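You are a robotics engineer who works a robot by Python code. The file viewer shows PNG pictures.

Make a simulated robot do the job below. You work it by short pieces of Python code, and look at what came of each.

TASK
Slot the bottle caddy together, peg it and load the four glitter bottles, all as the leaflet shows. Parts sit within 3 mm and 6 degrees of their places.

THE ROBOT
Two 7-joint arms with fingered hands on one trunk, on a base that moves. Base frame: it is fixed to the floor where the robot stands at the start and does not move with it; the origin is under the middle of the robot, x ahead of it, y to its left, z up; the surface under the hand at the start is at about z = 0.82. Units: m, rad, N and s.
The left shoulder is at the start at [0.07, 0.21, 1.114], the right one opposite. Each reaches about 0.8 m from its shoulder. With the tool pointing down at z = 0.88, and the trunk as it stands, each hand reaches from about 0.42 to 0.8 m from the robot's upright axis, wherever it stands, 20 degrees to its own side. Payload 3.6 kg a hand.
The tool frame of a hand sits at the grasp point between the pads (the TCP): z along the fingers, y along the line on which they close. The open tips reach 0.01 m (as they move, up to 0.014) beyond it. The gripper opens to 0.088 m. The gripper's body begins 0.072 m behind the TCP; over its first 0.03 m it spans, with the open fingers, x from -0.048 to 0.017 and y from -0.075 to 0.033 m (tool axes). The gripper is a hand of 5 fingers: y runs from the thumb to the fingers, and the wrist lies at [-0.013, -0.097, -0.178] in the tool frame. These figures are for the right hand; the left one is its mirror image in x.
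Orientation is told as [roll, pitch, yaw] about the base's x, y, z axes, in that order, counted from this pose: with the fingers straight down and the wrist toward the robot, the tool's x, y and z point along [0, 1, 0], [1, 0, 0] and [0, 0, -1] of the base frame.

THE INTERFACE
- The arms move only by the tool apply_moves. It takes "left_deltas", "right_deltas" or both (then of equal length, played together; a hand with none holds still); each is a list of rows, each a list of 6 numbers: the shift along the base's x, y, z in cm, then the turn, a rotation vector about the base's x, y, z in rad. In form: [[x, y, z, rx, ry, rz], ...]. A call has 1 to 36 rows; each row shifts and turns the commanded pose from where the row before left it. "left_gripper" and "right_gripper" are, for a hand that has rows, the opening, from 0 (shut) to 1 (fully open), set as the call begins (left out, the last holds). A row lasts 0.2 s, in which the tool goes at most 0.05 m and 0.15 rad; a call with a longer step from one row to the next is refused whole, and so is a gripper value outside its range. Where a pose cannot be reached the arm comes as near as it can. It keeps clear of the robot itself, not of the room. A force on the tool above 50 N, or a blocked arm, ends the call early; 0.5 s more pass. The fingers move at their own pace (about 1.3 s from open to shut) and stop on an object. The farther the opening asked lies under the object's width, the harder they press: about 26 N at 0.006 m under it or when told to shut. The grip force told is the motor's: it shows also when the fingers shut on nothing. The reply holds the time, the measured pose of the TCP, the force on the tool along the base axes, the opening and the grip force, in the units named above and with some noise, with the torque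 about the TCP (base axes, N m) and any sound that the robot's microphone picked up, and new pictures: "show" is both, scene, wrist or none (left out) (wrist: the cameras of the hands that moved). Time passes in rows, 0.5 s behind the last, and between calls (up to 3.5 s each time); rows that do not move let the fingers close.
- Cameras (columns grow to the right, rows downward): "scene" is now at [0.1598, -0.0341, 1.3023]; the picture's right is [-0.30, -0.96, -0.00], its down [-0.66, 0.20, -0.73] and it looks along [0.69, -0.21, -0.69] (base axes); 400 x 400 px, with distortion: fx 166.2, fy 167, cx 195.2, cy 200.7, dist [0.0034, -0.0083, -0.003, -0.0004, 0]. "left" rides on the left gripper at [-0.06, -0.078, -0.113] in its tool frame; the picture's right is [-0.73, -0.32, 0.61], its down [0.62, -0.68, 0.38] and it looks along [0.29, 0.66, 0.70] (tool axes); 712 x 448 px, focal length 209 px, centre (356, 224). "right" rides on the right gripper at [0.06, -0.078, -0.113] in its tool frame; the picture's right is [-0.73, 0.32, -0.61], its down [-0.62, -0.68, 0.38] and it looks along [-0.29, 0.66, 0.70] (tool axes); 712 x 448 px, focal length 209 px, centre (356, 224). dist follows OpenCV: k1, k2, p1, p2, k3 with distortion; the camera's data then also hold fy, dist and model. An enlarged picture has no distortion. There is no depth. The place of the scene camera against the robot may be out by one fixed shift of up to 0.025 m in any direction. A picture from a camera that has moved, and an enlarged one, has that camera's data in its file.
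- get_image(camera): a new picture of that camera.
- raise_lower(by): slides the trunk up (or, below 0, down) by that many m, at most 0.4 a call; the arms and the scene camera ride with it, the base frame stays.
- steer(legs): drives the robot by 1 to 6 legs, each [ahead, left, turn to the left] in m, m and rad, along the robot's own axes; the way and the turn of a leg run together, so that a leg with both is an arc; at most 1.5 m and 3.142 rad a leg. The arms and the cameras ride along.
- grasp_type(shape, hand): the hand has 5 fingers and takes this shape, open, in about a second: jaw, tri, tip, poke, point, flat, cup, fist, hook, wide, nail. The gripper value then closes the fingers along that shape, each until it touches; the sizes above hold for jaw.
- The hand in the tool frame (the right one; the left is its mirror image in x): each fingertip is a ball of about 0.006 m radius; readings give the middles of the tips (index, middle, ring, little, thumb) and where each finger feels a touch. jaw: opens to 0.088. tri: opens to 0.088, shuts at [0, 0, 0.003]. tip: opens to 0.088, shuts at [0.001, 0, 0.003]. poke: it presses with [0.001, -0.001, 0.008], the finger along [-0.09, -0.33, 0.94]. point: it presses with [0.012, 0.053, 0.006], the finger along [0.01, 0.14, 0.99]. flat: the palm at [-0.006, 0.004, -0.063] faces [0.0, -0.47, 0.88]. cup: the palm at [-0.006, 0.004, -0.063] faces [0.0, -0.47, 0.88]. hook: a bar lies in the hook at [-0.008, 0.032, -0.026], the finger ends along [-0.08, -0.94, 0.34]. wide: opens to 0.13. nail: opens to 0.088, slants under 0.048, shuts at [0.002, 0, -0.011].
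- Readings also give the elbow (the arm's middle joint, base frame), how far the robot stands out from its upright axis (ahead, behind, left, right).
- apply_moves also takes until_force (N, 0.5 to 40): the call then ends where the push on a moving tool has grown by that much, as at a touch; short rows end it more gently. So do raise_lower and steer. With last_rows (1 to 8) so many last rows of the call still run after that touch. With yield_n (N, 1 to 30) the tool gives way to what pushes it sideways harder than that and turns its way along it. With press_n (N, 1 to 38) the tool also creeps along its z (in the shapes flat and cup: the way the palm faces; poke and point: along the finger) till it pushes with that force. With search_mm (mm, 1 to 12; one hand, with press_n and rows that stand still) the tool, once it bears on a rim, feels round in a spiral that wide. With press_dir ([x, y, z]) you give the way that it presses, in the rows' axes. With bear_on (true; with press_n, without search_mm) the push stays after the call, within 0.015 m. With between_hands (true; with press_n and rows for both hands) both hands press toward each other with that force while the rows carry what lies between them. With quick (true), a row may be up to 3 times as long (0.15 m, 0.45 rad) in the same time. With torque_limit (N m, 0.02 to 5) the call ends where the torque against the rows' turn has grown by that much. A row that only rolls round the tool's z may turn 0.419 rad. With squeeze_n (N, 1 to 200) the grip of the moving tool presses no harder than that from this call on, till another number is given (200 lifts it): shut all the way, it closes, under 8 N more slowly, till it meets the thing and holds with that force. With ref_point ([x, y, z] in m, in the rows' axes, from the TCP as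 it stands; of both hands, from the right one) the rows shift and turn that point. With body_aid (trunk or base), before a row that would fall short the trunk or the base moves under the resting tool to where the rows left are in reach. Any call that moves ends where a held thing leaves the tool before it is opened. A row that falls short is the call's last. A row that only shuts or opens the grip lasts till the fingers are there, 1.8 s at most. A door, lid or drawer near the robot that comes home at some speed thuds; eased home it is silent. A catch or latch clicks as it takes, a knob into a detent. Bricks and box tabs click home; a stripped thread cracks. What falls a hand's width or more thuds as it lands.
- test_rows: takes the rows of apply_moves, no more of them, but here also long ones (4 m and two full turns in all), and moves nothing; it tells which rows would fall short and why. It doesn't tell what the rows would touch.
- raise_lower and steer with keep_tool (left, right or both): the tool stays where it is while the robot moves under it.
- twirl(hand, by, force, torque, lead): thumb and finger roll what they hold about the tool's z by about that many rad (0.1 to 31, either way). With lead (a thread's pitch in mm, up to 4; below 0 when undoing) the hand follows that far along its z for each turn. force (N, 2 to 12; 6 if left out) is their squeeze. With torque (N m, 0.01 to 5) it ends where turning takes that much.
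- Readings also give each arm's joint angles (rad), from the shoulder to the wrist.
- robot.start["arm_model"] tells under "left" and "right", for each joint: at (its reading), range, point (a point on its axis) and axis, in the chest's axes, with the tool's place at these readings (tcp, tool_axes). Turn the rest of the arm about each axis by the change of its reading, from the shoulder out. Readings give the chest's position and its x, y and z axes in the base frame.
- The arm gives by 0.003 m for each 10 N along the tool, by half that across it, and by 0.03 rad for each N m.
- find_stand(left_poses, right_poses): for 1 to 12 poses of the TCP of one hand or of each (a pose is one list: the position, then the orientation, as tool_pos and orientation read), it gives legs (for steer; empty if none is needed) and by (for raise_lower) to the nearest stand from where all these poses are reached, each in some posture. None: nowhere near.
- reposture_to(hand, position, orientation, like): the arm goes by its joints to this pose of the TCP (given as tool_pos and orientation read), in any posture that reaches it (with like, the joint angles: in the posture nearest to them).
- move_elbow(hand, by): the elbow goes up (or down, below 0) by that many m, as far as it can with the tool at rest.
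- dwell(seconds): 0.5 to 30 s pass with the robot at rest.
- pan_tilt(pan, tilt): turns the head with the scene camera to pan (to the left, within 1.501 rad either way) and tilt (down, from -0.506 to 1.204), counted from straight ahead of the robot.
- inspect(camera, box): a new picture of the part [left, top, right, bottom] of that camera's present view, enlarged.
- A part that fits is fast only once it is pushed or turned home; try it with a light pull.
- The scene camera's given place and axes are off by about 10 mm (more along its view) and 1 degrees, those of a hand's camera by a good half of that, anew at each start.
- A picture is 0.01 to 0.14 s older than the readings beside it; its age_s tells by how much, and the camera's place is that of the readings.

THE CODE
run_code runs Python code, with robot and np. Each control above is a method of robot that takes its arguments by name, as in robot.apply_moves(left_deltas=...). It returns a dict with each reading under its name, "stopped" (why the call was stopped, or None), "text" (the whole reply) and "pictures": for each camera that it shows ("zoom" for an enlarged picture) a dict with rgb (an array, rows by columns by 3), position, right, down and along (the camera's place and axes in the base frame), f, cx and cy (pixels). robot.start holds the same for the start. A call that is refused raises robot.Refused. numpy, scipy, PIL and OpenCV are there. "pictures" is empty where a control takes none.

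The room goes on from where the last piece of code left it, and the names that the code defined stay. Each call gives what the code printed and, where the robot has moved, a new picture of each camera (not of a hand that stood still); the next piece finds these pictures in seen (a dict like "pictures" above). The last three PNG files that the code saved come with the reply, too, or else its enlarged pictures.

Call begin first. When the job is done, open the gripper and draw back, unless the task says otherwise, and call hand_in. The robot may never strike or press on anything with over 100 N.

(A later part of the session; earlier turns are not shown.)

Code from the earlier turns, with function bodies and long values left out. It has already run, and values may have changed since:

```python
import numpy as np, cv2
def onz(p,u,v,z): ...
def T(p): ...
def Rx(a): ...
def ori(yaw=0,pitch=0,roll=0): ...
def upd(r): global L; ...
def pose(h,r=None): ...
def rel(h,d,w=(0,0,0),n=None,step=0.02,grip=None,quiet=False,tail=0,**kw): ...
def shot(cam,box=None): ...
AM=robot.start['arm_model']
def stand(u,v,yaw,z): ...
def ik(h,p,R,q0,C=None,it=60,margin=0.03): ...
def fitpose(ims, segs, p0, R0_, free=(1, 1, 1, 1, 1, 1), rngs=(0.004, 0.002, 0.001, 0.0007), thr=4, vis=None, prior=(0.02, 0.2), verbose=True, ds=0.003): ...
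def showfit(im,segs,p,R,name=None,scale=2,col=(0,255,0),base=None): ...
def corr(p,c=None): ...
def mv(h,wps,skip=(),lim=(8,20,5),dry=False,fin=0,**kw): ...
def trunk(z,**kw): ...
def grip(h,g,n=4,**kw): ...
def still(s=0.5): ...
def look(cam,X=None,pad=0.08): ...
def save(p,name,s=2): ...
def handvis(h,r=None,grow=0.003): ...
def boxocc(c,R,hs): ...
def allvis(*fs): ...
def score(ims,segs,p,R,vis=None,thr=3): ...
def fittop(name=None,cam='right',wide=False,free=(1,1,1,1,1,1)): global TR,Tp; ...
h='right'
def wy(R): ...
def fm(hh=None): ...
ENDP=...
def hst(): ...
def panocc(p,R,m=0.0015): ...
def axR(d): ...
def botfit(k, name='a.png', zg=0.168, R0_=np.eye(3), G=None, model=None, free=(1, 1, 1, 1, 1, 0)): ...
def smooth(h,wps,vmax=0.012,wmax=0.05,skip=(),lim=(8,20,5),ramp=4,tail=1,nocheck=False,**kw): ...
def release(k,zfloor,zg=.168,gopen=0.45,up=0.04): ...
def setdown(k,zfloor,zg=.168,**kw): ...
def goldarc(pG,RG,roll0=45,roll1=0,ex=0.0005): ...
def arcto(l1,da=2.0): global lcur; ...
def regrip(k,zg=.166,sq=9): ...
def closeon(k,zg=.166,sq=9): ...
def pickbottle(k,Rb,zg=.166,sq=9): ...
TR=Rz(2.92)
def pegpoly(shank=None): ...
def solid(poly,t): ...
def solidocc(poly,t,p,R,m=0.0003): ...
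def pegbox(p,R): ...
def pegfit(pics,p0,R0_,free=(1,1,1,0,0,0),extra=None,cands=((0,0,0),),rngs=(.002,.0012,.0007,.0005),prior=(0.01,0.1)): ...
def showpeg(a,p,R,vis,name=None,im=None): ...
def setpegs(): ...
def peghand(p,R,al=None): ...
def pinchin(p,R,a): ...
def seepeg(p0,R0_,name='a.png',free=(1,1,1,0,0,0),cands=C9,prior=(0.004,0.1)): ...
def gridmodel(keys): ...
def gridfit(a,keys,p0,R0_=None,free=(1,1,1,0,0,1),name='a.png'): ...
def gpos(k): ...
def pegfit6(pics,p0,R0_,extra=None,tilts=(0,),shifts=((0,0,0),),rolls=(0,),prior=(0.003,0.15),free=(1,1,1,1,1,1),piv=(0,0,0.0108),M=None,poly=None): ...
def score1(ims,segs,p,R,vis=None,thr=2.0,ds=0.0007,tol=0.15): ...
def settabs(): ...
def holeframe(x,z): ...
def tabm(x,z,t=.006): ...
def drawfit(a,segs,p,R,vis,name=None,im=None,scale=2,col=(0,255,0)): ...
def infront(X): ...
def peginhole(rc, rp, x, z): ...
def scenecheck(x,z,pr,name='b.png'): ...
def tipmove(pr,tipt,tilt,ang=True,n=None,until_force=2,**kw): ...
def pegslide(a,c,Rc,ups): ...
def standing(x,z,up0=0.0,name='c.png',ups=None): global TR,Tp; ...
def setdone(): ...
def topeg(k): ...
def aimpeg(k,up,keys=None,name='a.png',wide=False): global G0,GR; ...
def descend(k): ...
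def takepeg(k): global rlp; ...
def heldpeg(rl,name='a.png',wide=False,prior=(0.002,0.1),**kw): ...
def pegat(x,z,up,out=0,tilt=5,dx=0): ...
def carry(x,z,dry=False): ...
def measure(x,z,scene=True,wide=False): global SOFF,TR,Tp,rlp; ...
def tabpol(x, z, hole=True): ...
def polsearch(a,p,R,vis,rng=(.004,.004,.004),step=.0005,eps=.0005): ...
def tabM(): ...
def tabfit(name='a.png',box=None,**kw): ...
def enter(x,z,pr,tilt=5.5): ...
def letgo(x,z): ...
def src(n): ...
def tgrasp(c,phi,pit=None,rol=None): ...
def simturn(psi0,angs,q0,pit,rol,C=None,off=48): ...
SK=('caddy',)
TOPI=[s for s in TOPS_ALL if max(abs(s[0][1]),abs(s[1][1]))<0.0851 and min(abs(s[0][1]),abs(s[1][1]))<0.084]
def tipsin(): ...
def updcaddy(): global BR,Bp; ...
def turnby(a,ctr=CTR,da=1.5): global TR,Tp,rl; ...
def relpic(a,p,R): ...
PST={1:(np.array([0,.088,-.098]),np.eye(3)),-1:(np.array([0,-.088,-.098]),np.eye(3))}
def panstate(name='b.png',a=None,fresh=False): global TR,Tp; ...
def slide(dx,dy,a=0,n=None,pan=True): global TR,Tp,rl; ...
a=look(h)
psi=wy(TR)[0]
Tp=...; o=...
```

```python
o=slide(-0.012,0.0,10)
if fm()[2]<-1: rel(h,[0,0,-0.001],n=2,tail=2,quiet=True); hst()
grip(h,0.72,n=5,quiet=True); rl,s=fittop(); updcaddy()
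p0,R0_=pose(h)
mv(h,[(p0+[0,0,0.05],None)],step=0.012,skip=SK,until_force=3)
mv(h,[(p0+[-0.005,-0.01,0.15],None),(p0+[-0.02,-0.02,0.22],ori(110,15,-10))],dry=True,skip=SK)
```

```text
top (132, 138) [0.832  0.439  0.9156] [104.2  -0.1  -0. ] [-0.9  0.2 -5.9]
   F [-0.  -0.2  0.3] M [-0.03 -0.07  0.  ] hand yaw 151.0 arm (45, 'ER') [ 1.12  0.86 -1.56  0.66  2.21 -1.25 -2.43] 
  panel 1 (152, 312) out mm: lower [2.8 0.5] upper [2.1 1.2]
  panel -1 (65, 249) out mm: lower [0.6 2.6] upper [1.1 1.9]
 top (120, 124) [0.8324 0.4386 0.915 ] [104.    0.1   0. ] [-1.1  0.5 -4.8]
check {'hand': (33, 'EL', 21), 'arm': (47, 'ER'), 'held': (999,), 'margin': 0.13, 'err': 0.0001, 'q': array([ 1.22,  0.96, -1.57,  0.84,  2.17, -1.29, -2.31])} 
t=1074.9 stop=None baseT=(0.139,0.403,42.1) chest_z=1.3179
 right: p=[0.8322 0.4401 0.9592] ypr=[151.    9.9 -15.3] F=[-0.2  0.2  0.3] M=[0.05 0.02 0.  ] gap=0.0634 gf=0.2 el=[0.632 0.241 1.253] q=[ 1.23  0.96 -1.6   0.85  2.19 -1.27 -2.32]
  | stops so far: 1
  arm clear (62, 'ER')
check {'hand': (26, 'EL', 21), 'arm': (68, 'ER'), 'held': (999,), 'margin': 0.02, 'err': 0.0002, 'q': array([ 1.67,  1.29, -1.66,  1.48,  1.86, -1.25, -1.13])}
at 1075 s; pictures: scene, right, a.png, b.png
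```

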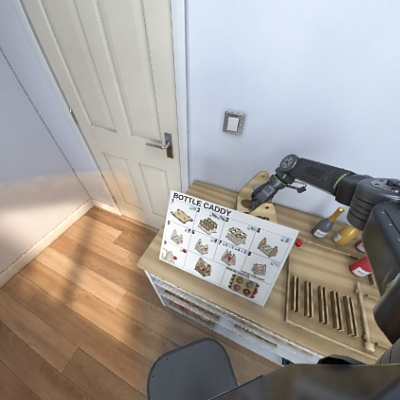

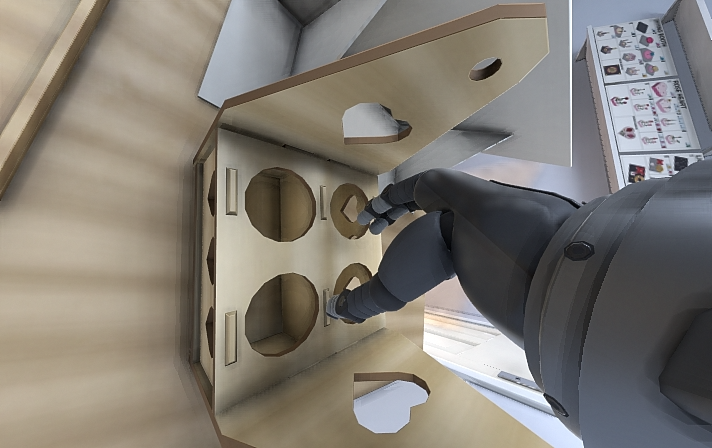

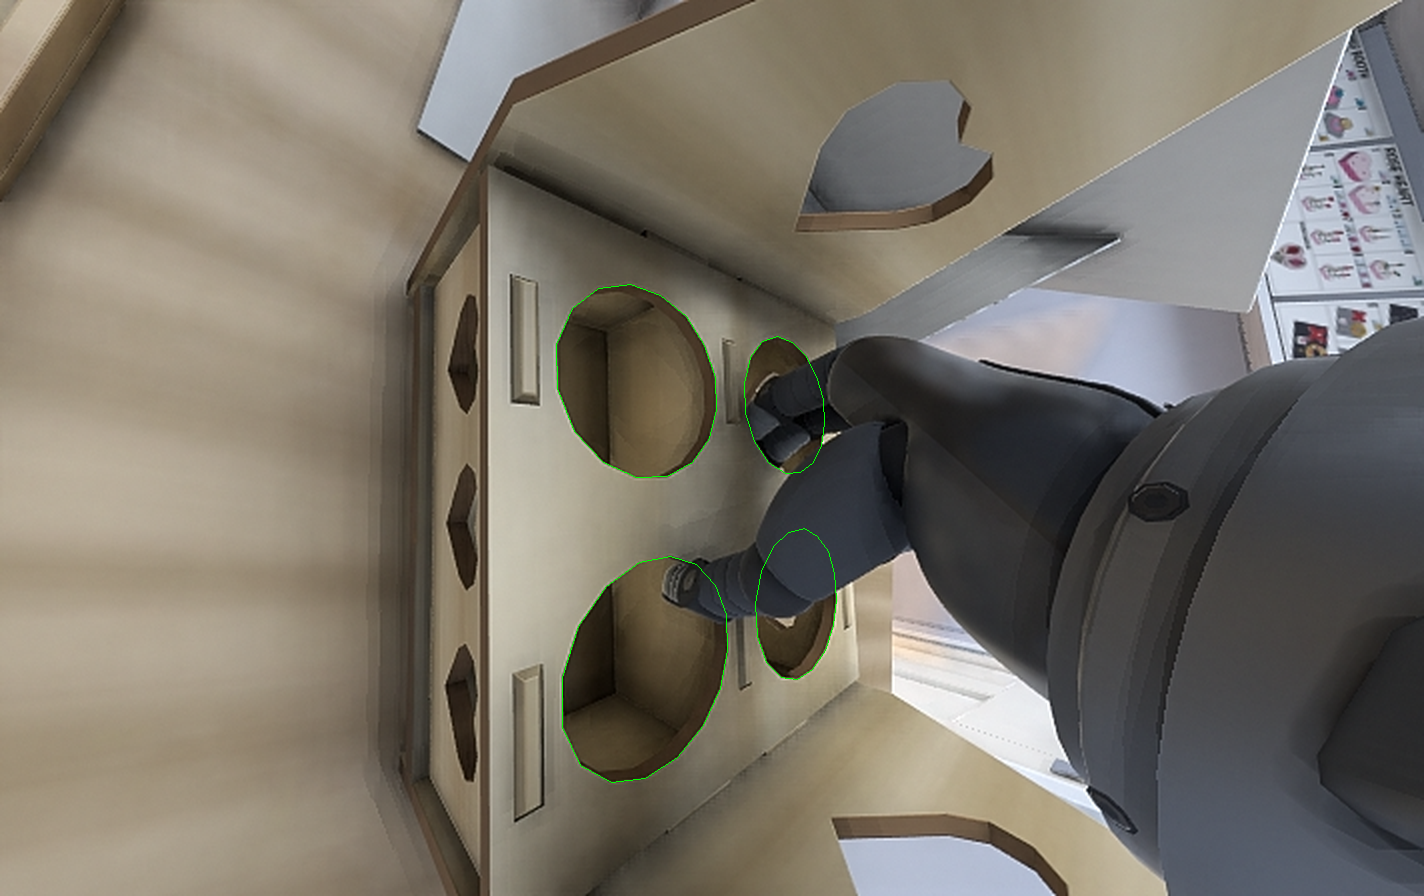

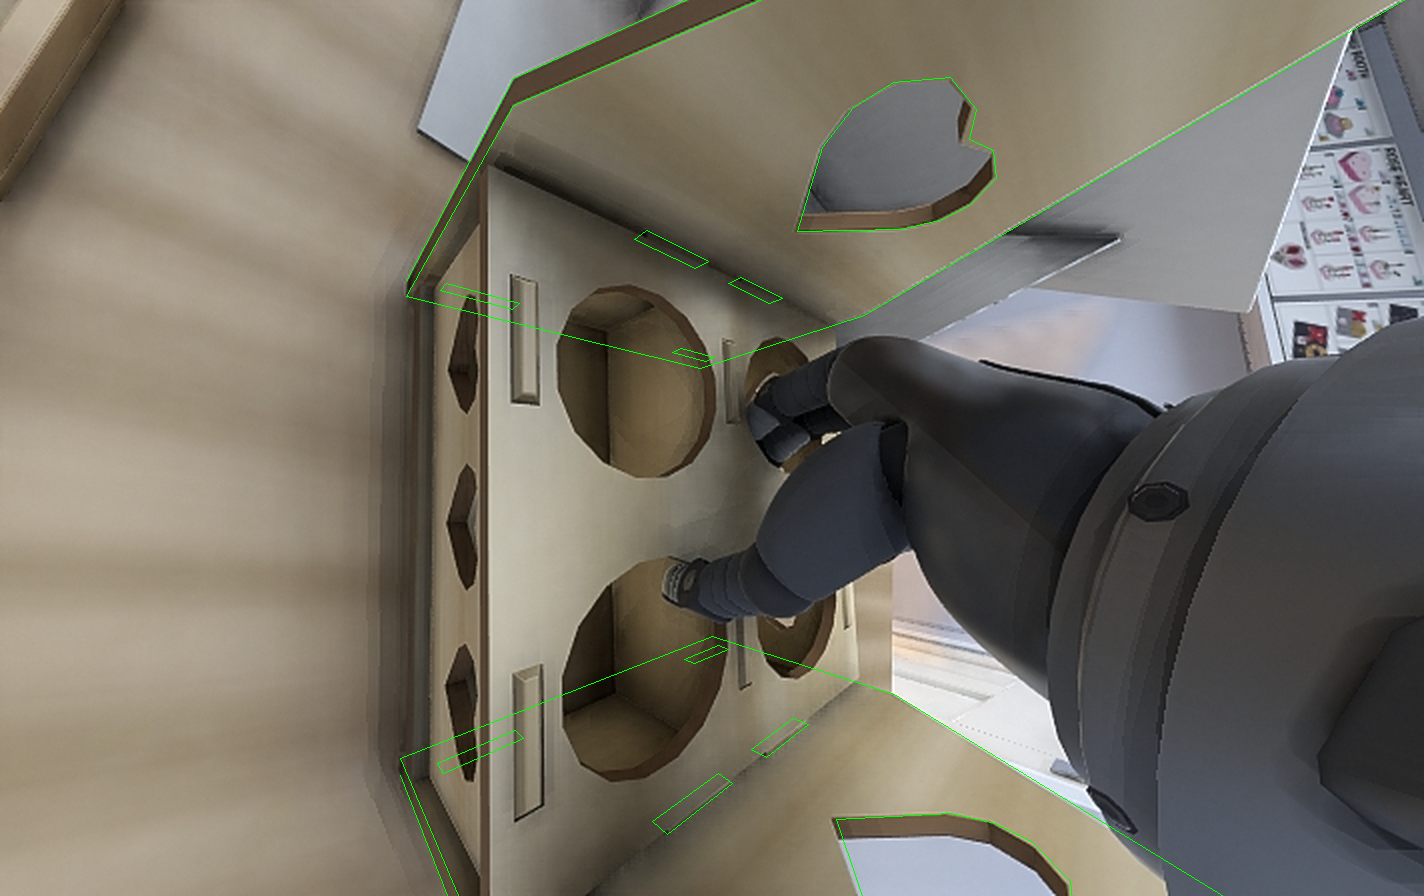

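```python
trunk(1.38); p0,R0_=pose(h); psi=wy(TR)[0]
PIT,ROL=13,-14
pg,Rg=tgrasp(Tp,psi+48-180)
mv(h,[(np.r_[p0[:2]+[0,-0.01],1.10],ori(135,13,-14)),(np.r_[pg[:2],1.11],ori(90,13,-14)),(np.r_[pg[:2],1.11],ori(30,13,-14)),(np.r_[pg[:2],1.10],Rg)],skip=SK)
mv(h,[(pg+[0,0,0.04],Rg),(pg,Rg)],dry=True,skip=SK); a=look(h); save(a,'a.png',2)
```

```text
check {'hand': (34, 'EL', 21), 'arm': (114, 'wall'), 'held': (999,), 'margin': 0.02, 'err': 0.0002, 'q': array([ 1.75,  0.88, -2.16,  1.28,  1.39, -1.39,  1.56])} 
t=1082.5 stop=None baseT=(0.139,0.403,42.1) chest_z=1.3811
 right: p=[0.833  0.4404 1.099 ] ypr=[-28.   13.2 -13.9] F=[0.4 0.1 0.1] M=[ 0.   -0.01  0.02] gap=0.0634 gf=0.1 el=[0.642 0.271 1.402] q=[ 1.75  0.88 -2.17  1.28  1.39 -1.38  1.56]
  | stops so far: 1
  arm clear (181, 'wall')
check {'hand': (31, 'ER', 21), 'arm': (28, 'EL'), 'held': (999,), 'margin': 0.05, 'err': 0.0002, 'q': array([ 1.26,  0.61, -2.15,  0.75,  1.44, -1.03,  1.51])}
at 1083 s; pictures: scene, right, left, a.png
```

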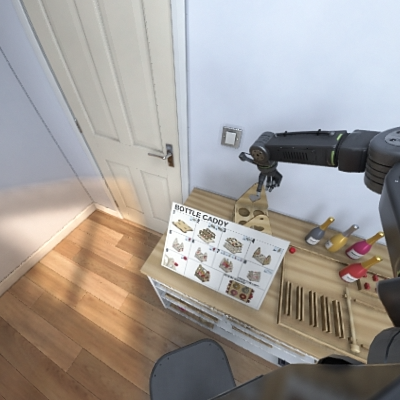

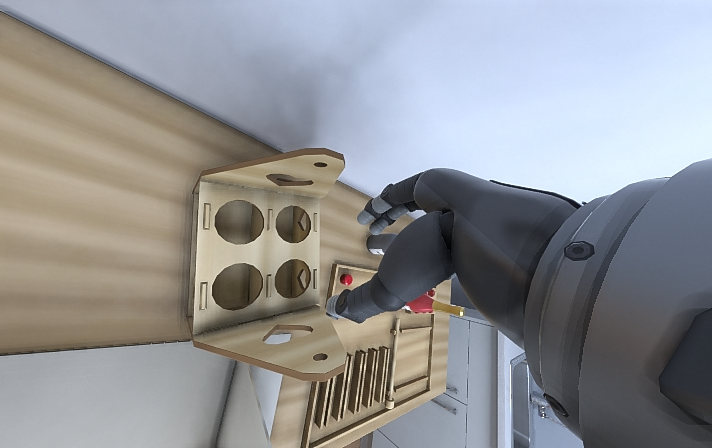

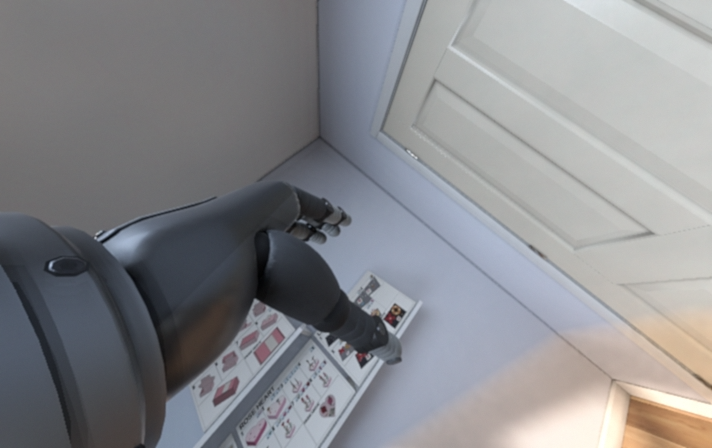

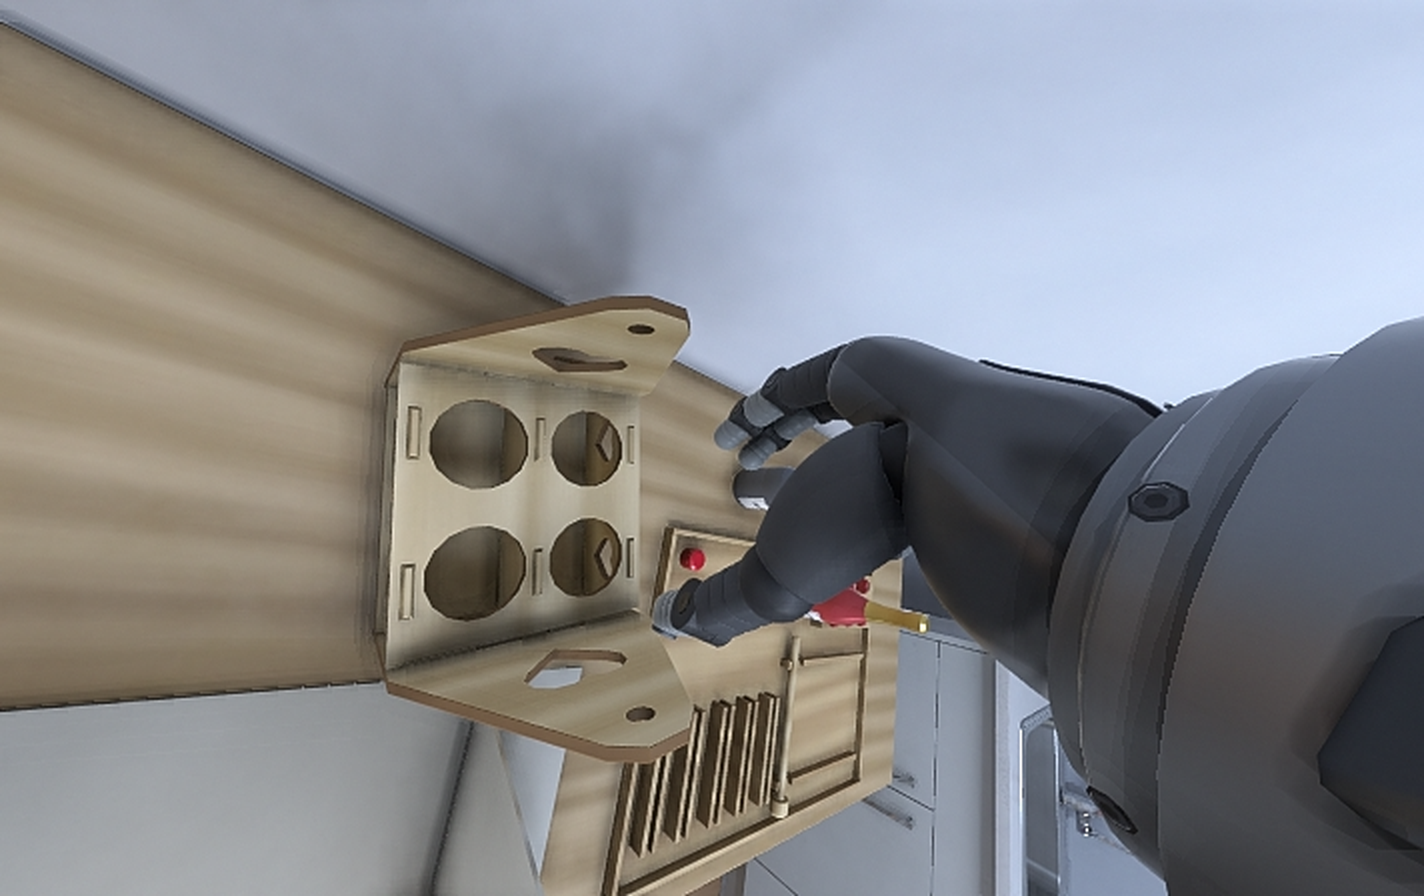

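```python
mv(h,[(pg+[0,0,0.07],Rg)],step=0.02,skip=SK,until_force=3); still(0.5); o=panstate('b.png'); updcaddy()
pg,Rg=tgrasp(Tp+[0,0,0.001],wy(TR)[0]+48-180); mv(h,[(pg+[0,0,0.025],Rg),(pg,Rg)],step=0.008,until_force=2.5,skip=SK); still(0.5)
rl,s=fittop('a.png'); print(tipsin()); o=panstate('c.png')
b=shot('scene',[205,140,300,235]); save(b,'d.png',2.5)
```

```text
check {'hand': (31, 'ER', 21), 'arm': (83, 'EL'), 'held': (999,), 'margin': 0.05, 'err': 0.0002, 'q': array([ 1.46,  0.75, -2.18,  1.04,  1.39, -1.15,  1.59])} 
t=1087.8 stop=None baseT=(0.139,0.403,42.1) chest_z=1.3808
 right: p=[0.8357 0.44   0.9807] ypr=[-28.1  12.9 -14.4] F=[0.3 0.5 0.8] M=[ 0.01  0.02 -0.01] gap=0.0634 gf=0.1 el=[0.637 0.311 1.339] q=[ 1.45  0.74 -2.17  1.03  1.38 -1.16  1.58]
  | stops so far: 1
  arm clear (82, 'EL')
  panel 1 (98, 276) out mm: lower [3.9 1.5] upper [3.  2.1]
  panel -1 (216, 277) out mm: lower [-0.5  0.9] upper [0.6 1.2]
check {'hand': (28, 'ER', 21), 'arm': (28, 'EL'), 'held': (999,), 'margin': 0.27, 'err': 0.0002, 'q': array([ 1.26,  0.61, -2.15,  0.78,  1.43, -1.03,  1.53])} 
t=1091.6 stop=None baseT=(0.139,0.403,42.1) chest_z=1.3781
 right: p=[0.8332 0.4386 0.9098] ypr=[-28.1  13.1 -13.8] F=[ 0.4  0.1 -0.9] M=[0.01 0.01 0.01] gap=0.0634 gf=0.1 el=[0.622 0.333 1.282] q=[ 1.25  0.64 -2.09  0.8   1.37 -1.05  1.54]
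  | stops so far: 1
  arm clear (27, 'EL')
 top (123, 127) [0.8306 0.4394 0.9158] [104.  -0.  -0.] [-1.9 -2.4 -3.7]
[[-18.0, -31.4, -21.1], [-28.3, -22.2, -18.5], [25.6, 27.5, -2.7]]
  panel 1 (82, 268) out mm: lower [4.4 1.8] upper [3.1 2.1]
  panel -1 (148, 273) out mm: lower [-0.2  1.2] upper [0.7 1.2]
at 1092 s; pictures: scene, right, a.png, c.png, d.png
```

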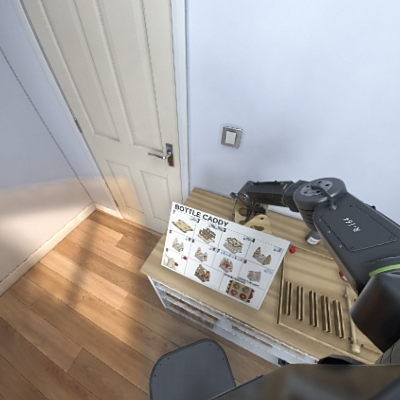

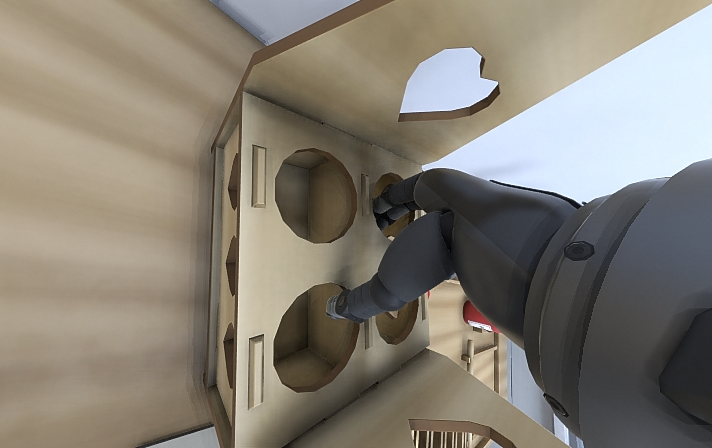

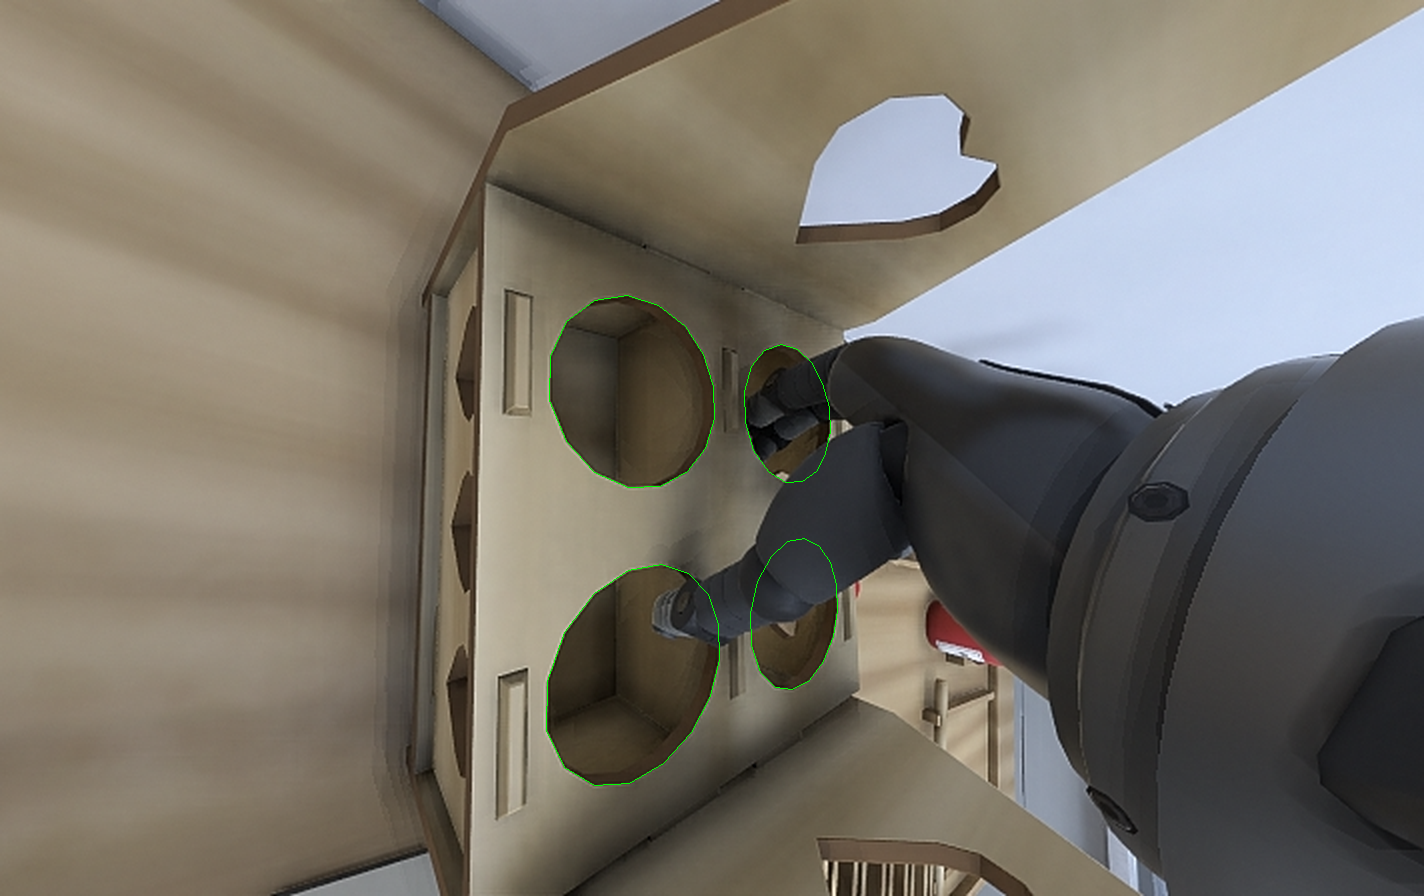

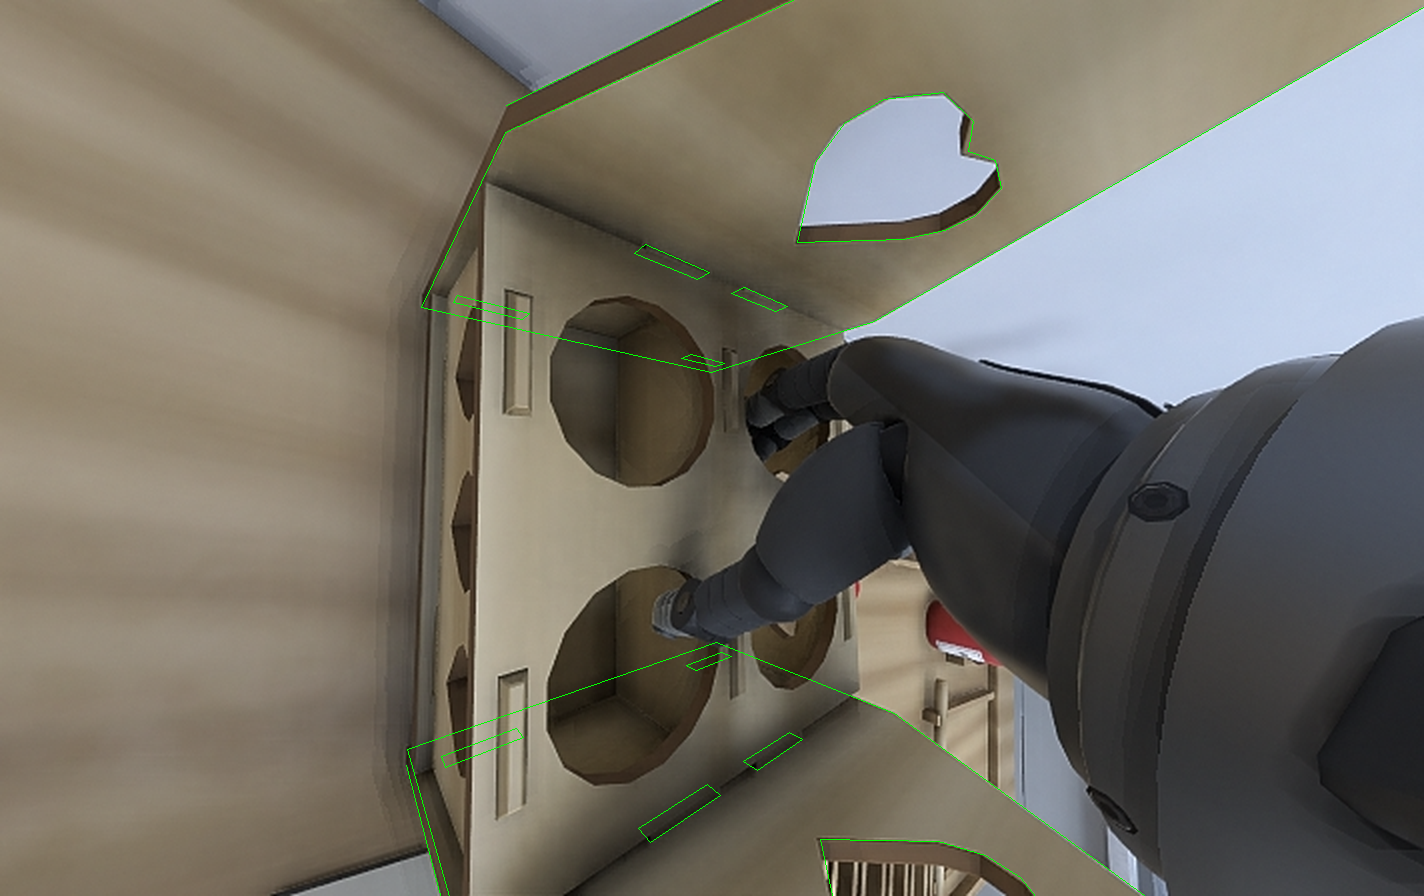

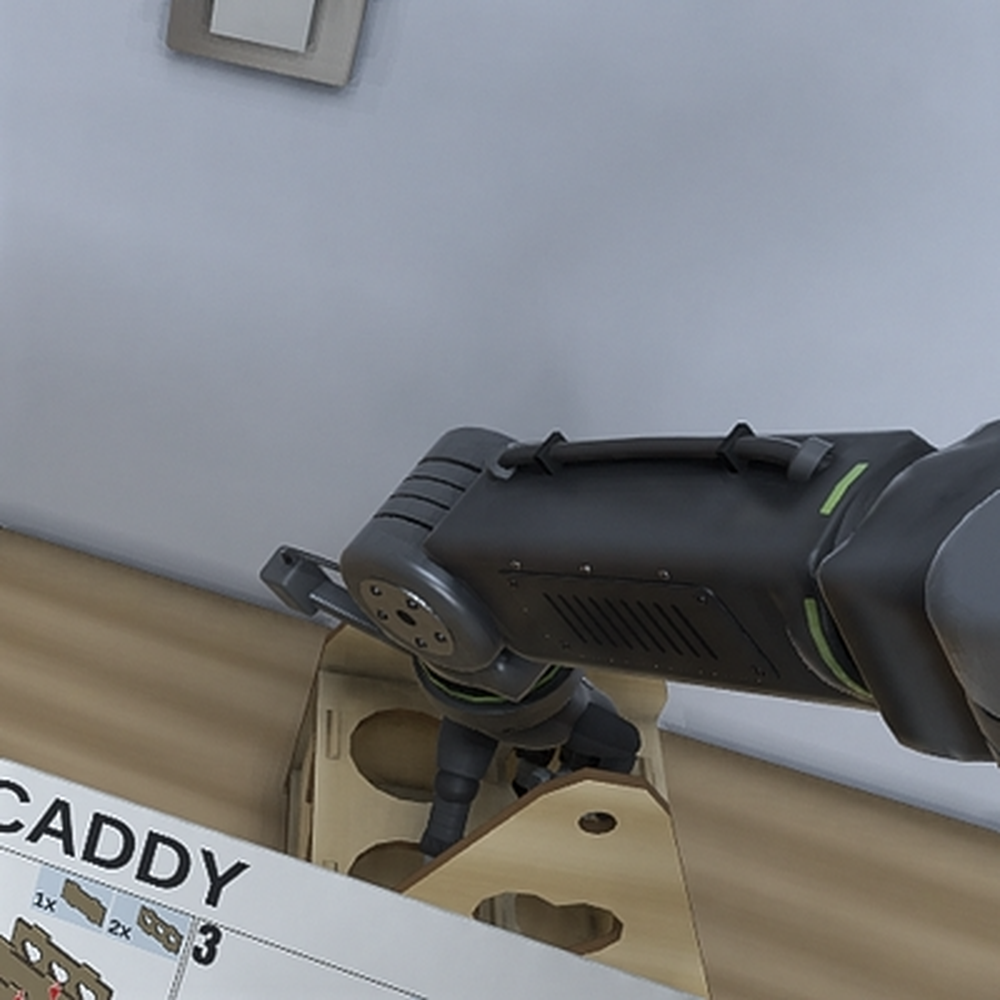

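```python
rel(h,[0,0,-0.002],n=2,tail=2,quiet=True,until_force=2)
grip(h,0.40,n=8,squeeze_n=7,quiet=True); hst(); print(L[h+'_touch']); rl,s=fittop(); print(tipsin())
ZH=pose(h)[0][2]+0.0008
for dx,dy,da in((-.007,.003,20),(-.007,.003,20)):
    o=slide(dx,dy,da)
    if np.abs(o[1]).max()>0.0065: break
```

```text
hand [0.8326 0.4392 0.9081] [-28.2  13.  -13.8] F [-1.14  0.28  0.02] 
[[0.0101, 0.0298, -0.0146], None, None, None, [0.0004, -0.0231, 0.0015]]
 top (129, 133) [0.8347 0.4383 0.9145] [104.3  -0.   -0.1] [-2.5  0.8 -6.3]
[[-8.4, -21.0, -21.2], [-16.2, -8.5, -17.2], [21.2, 21.6, -5.8]]
 top (135, 137) [0.8343 0.431  0.9154] [124.4  -0.1   0. ] [-2.2  1.6 -6.1]
   F [-0.2  0.8 -1.7] M [-0.02  0.01 -0.08] hand yaw -8.2 arm (30, 'EL') [ 1.28  0.74 -2.12  1.    1.21 -0.91  1.4 ] 
  panel 1 (55, 253) out mm: lower [6.  4.7] upper [2.4 1.9]
  panel -1 (41, 310) out mm: lower [-0.5  1.7] upper [0.3 1.2]
 top (130, 131) [0.8374 0.4243 0.9157] [142.6  -0.    0.1] [-1.2  1.5 -6.1]
   F [-0.8  0.4 -0.5] M [-0.03  0.03 -0.17] hand yaw 11.5 arm (34, 'EL') [ 1.28  0.83 -2.12  1.1   1.09 -0.75  1.16] 
  panel 1 (79, 251) out mm: lower [9.1 6.1] upper [3.7 2.6]
  panel -1 (31, 274) out mm: lower [-2.4  6.1] upper [0.5 3.7]
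at 1102 s; pictures: scene, right, a.png, b.png
```

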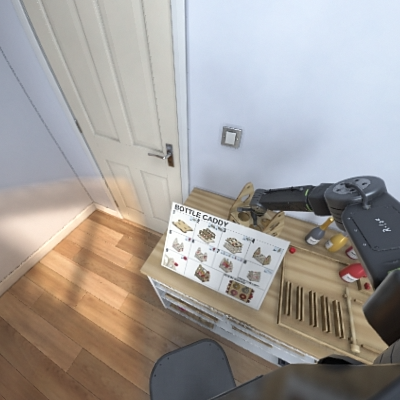

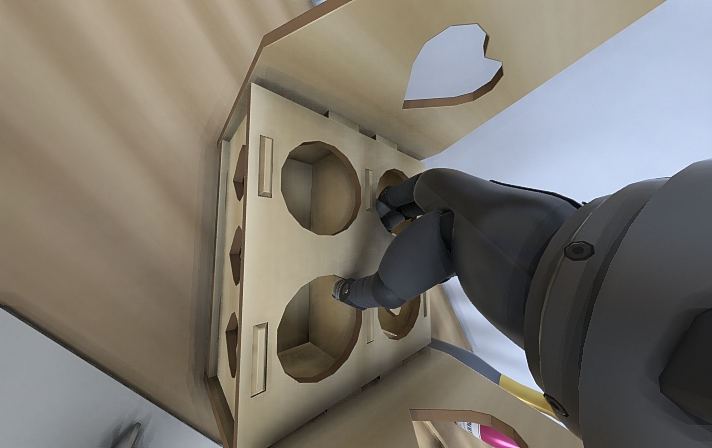

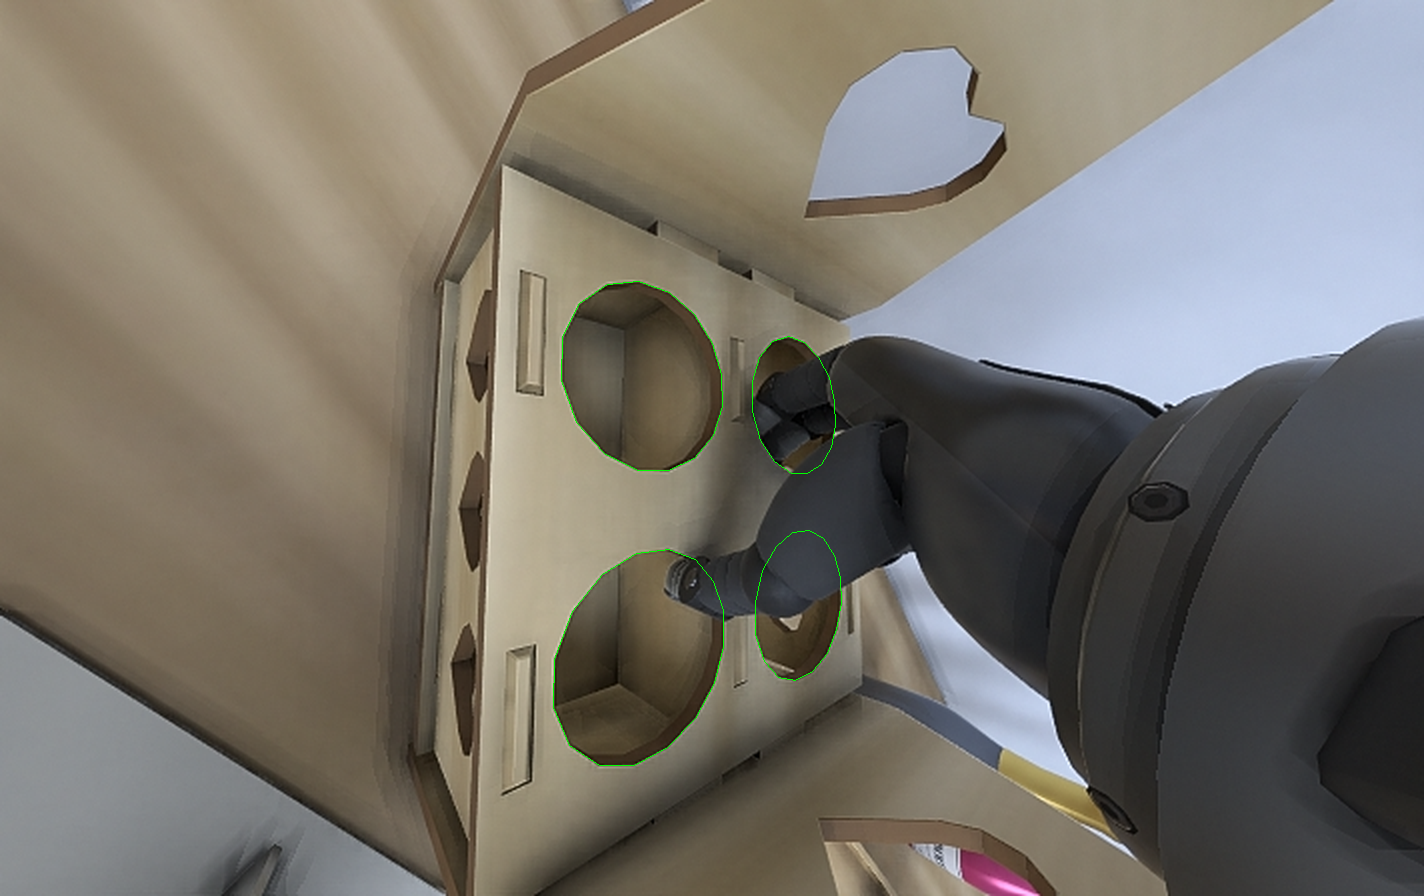

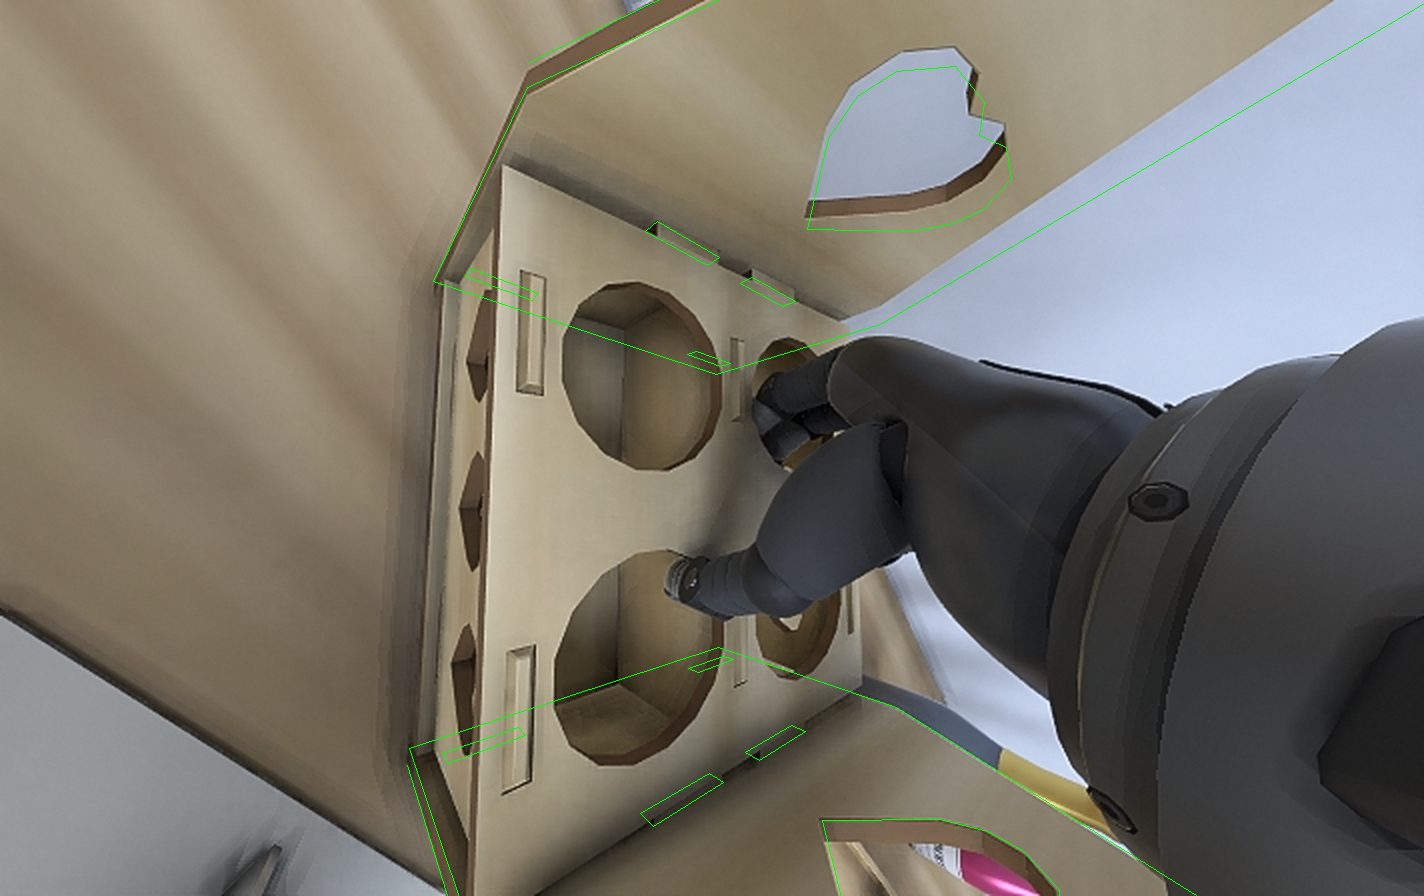

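```python
def panstate(name='b.png',a=None):
    global Tp,TR
    a=a or look(h); hv0=handvis(h)
    P0={s:(Tp+TR@PST[s][0],TR@PST[s][1]) for s in(1,-1)}
    Tp,TR=fitpose([a],TOPI,Tp,TR,vis=allvis(hv0,panocc(*P0[1]),panocc(*P0[-1])),verbose=False,ds=0.002,prior=(0.02,0.02)); q=relpic(a,Tp,TR); pc0=corr(a); im=None; out={}
    hv=lambda pc,X:hv0(pc0,Tp+X@TR.T)
    for s in(1,-1):
        vis=allvis(hv,boxocc(np.array([0,0,-.04]),np.eye(3),[.08,.084,.04]),panocc(*PST[-s])); best=None
        for P_,R_ in[PST[s]]+[(np.array([0,s*(.088+lo-(up-lo)*18/77),-.098]),Rx(-s*np.degrees((up-lo)/.077))) for lo,up in((0,0),(0,.003),(0,.006),(.004,.001),(.004,.004),(.008,.003))]:
            P_,R_=fitpose([q],ENDP,P_,R_,vis=vis,thr=3,verbose=False,free=(0,1,0,1,0,1),rngs=(.003,.0015),ds=0.003)
            P_,R_=fitpose([q],ENDP,P_,R_,vis=vis,thr=3,verbose=False,free=(1,1,1,1,0,1),rngs=(.001,.0007),ds=0.003,prior=(0.001,0.05)); sc=score([q],ENDP,P_,R_,vis,3)
            if best is None or sc[0]>best[0][0]: best=(sc,P_,R_)
        sc,P_,R_=best; PST[s]=(np.array([0,P_[1],-.098]),R_)
        out[s]=np.array([s*(P_+R_@[x,0,z])[1]-.088 for x,z in((-.058,.018),(.058,.018),(-.022,.095),(.022,.095))])
        print('  panel',s,sc,'out mm: lower',(out[s][:2]*1000).round(1),'upper',(out[s][2:]*1000).round(1),'xz',((P_-[0,0,-.098])[[0,2]]*1000).round(1)); im=showfit(q,ENDP,P_,R_,name,base=im)
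    return out
o=panstate()
ZH=pose(h)[0][2]-0.0003
o=slide(0,0.012)
```

```text
panel 1 (88, 256) out mm: lower [10.7  9.6] upper [5.2 4.7] xz [-1.1 -1.2]
  panel -1 (189, 332) out mm: lower [1.5 2.6] upper [5.3 5.7] xz [-0.4 -0.7]
 top (131, 132) [0.8318 0.4142 0.9157] [147.3   0.    0.1] [-1.6  2.4 -6.2]
   F [ 1.4  1.5 -2.1] M [-0.03  0.02 -0.02] hand yaw 12.1 arm (38, 'EL') [ 1.29  0.87 -2.12  1.16  1.04 -0.75  1.2 ] 
  panel 1 (90, 255) out mm: lower [4.5 1.5] upper [3.9 2.8] xz [-0.2 -1. ]
  panel -1 (197, 333) out mm: lower [2.  2.4] upper [5.2 5.4] xz [-0.3 -0.7]
at 1103 s; pictures: scene, right, a.png, b.png
```

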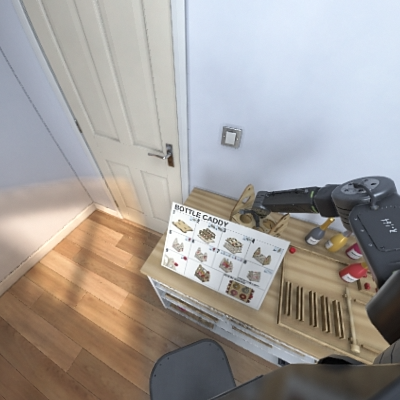

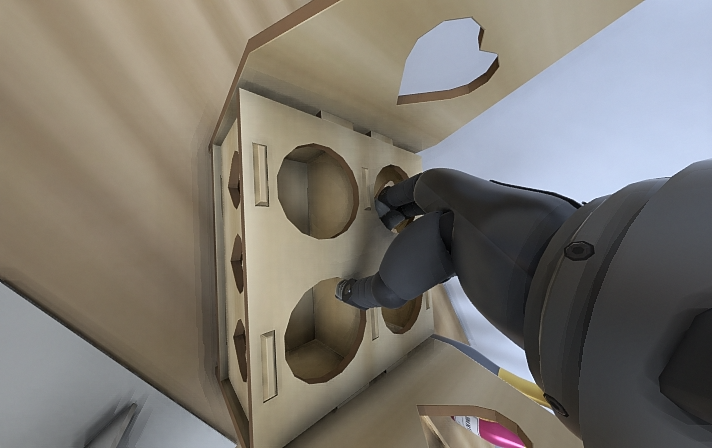

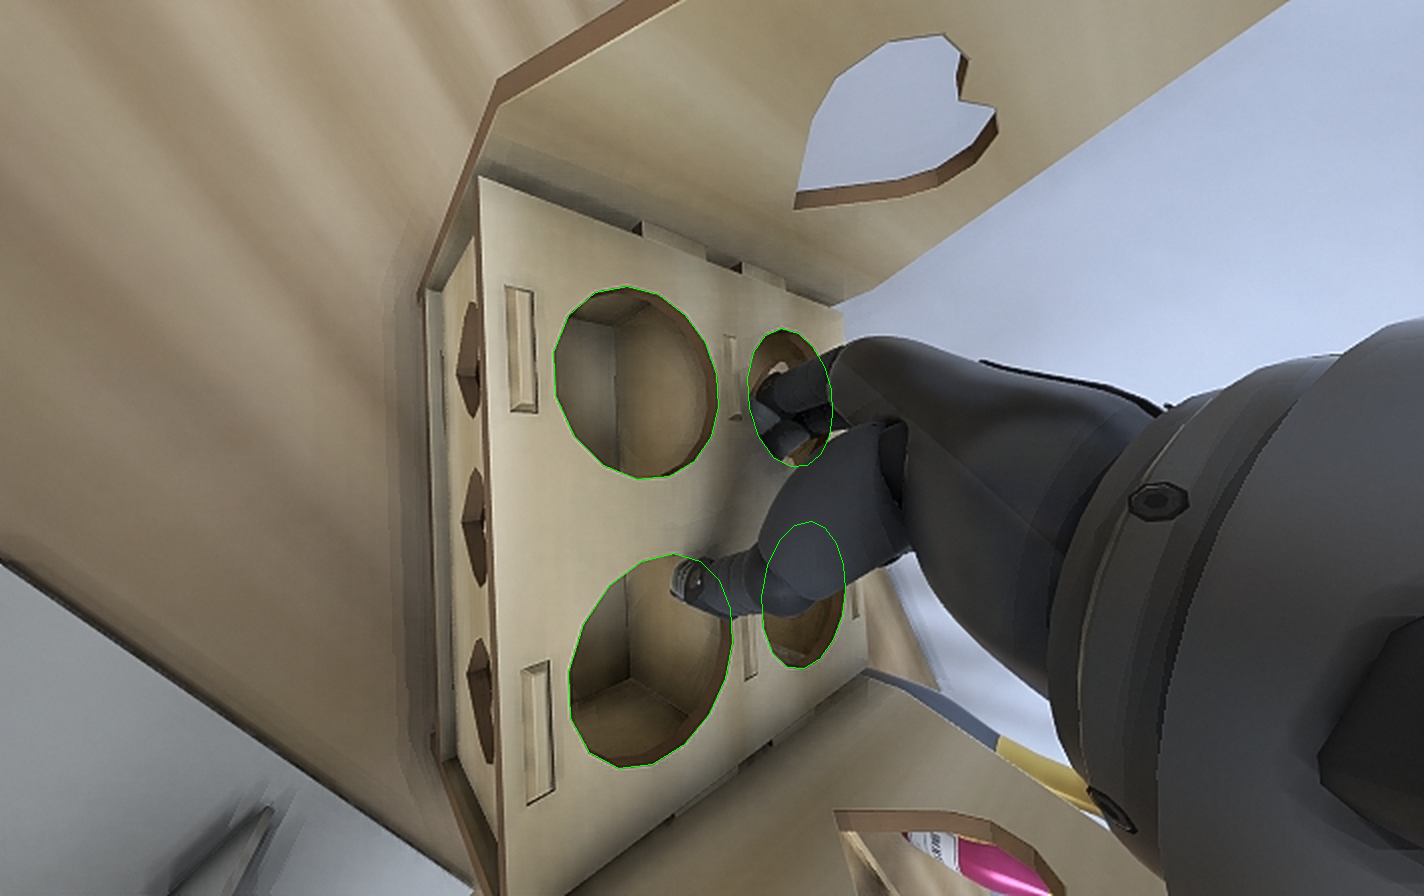

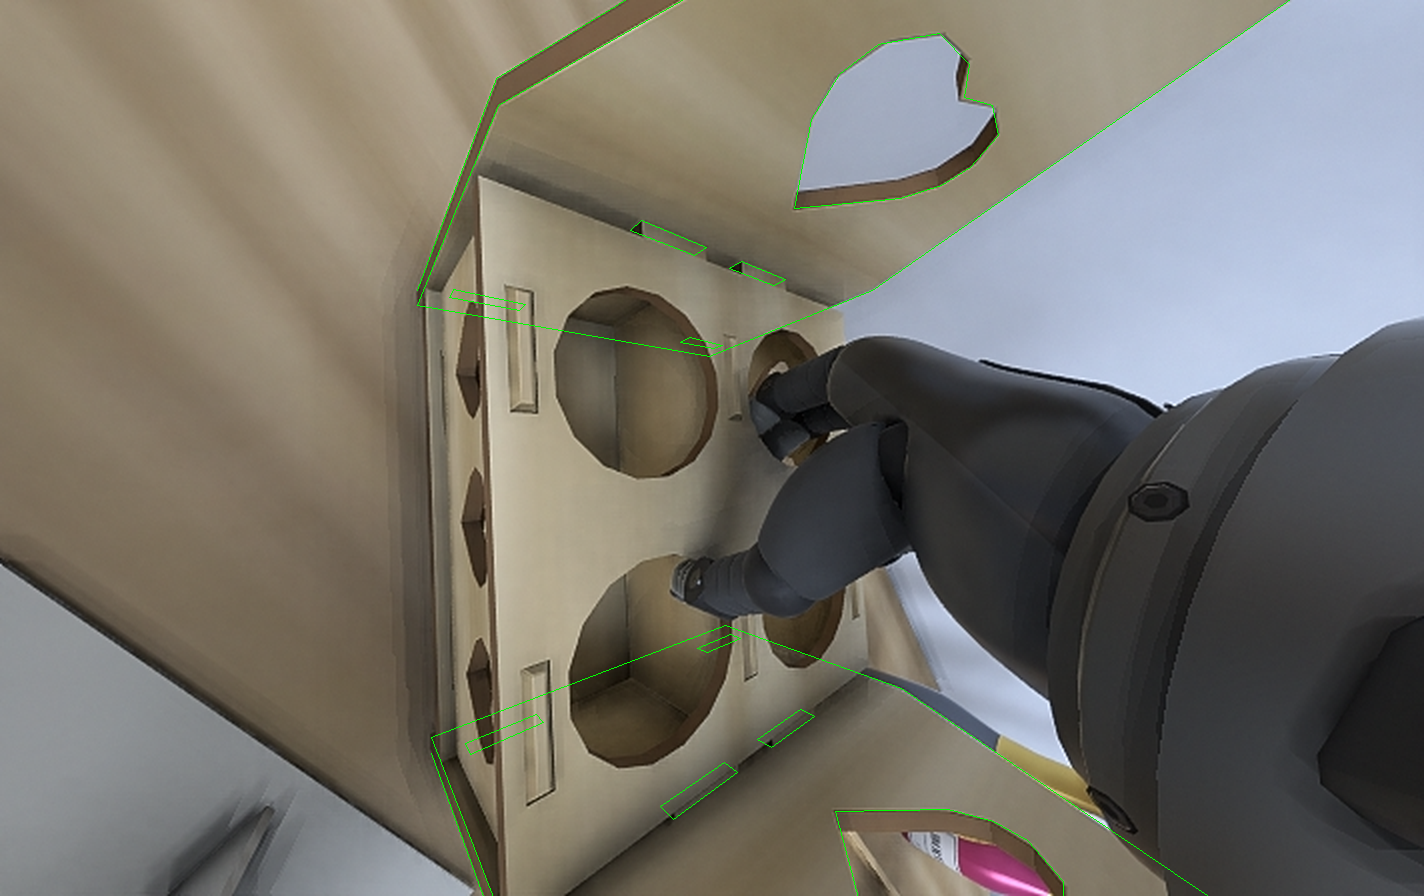

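```python
rel(h,[0,0,0.0012],n=2,tail=3,quiet=True); hst(); ZH=pose(h)[0][2]
o=slide(-0.002,0.0,17)
```

```text
hand [0.828  0.413  0.9099] [ 12.1  13.1 -13.7] F [ 0.99  0.66 -2.76] 
 top (131, 131) [0.8329 0.4125 0.9149] [162.3  -0.    0.1] [-0.5  2.1 -5.8]
   F [-1.1 -0.6 -3. ] M [-0.1   0.07 -0.1 ] hand yaw 29.0 arm (42, 'EL') [ 1.3   0.92 -2.14  1.2   1.02 -0.6   0.94] 
  panel 1 (103, 263) out mm: lower [6.3 3.9] upper [4.7 3.8] xz [-0.2 -1.3]
  panel -1 (187, 332) out mm: lower [1.5 2.4] upper [5.2 5.6] xz [-0.3 -0.7]
at 1108 s; pictures: scene, right, a.png, b.png
```

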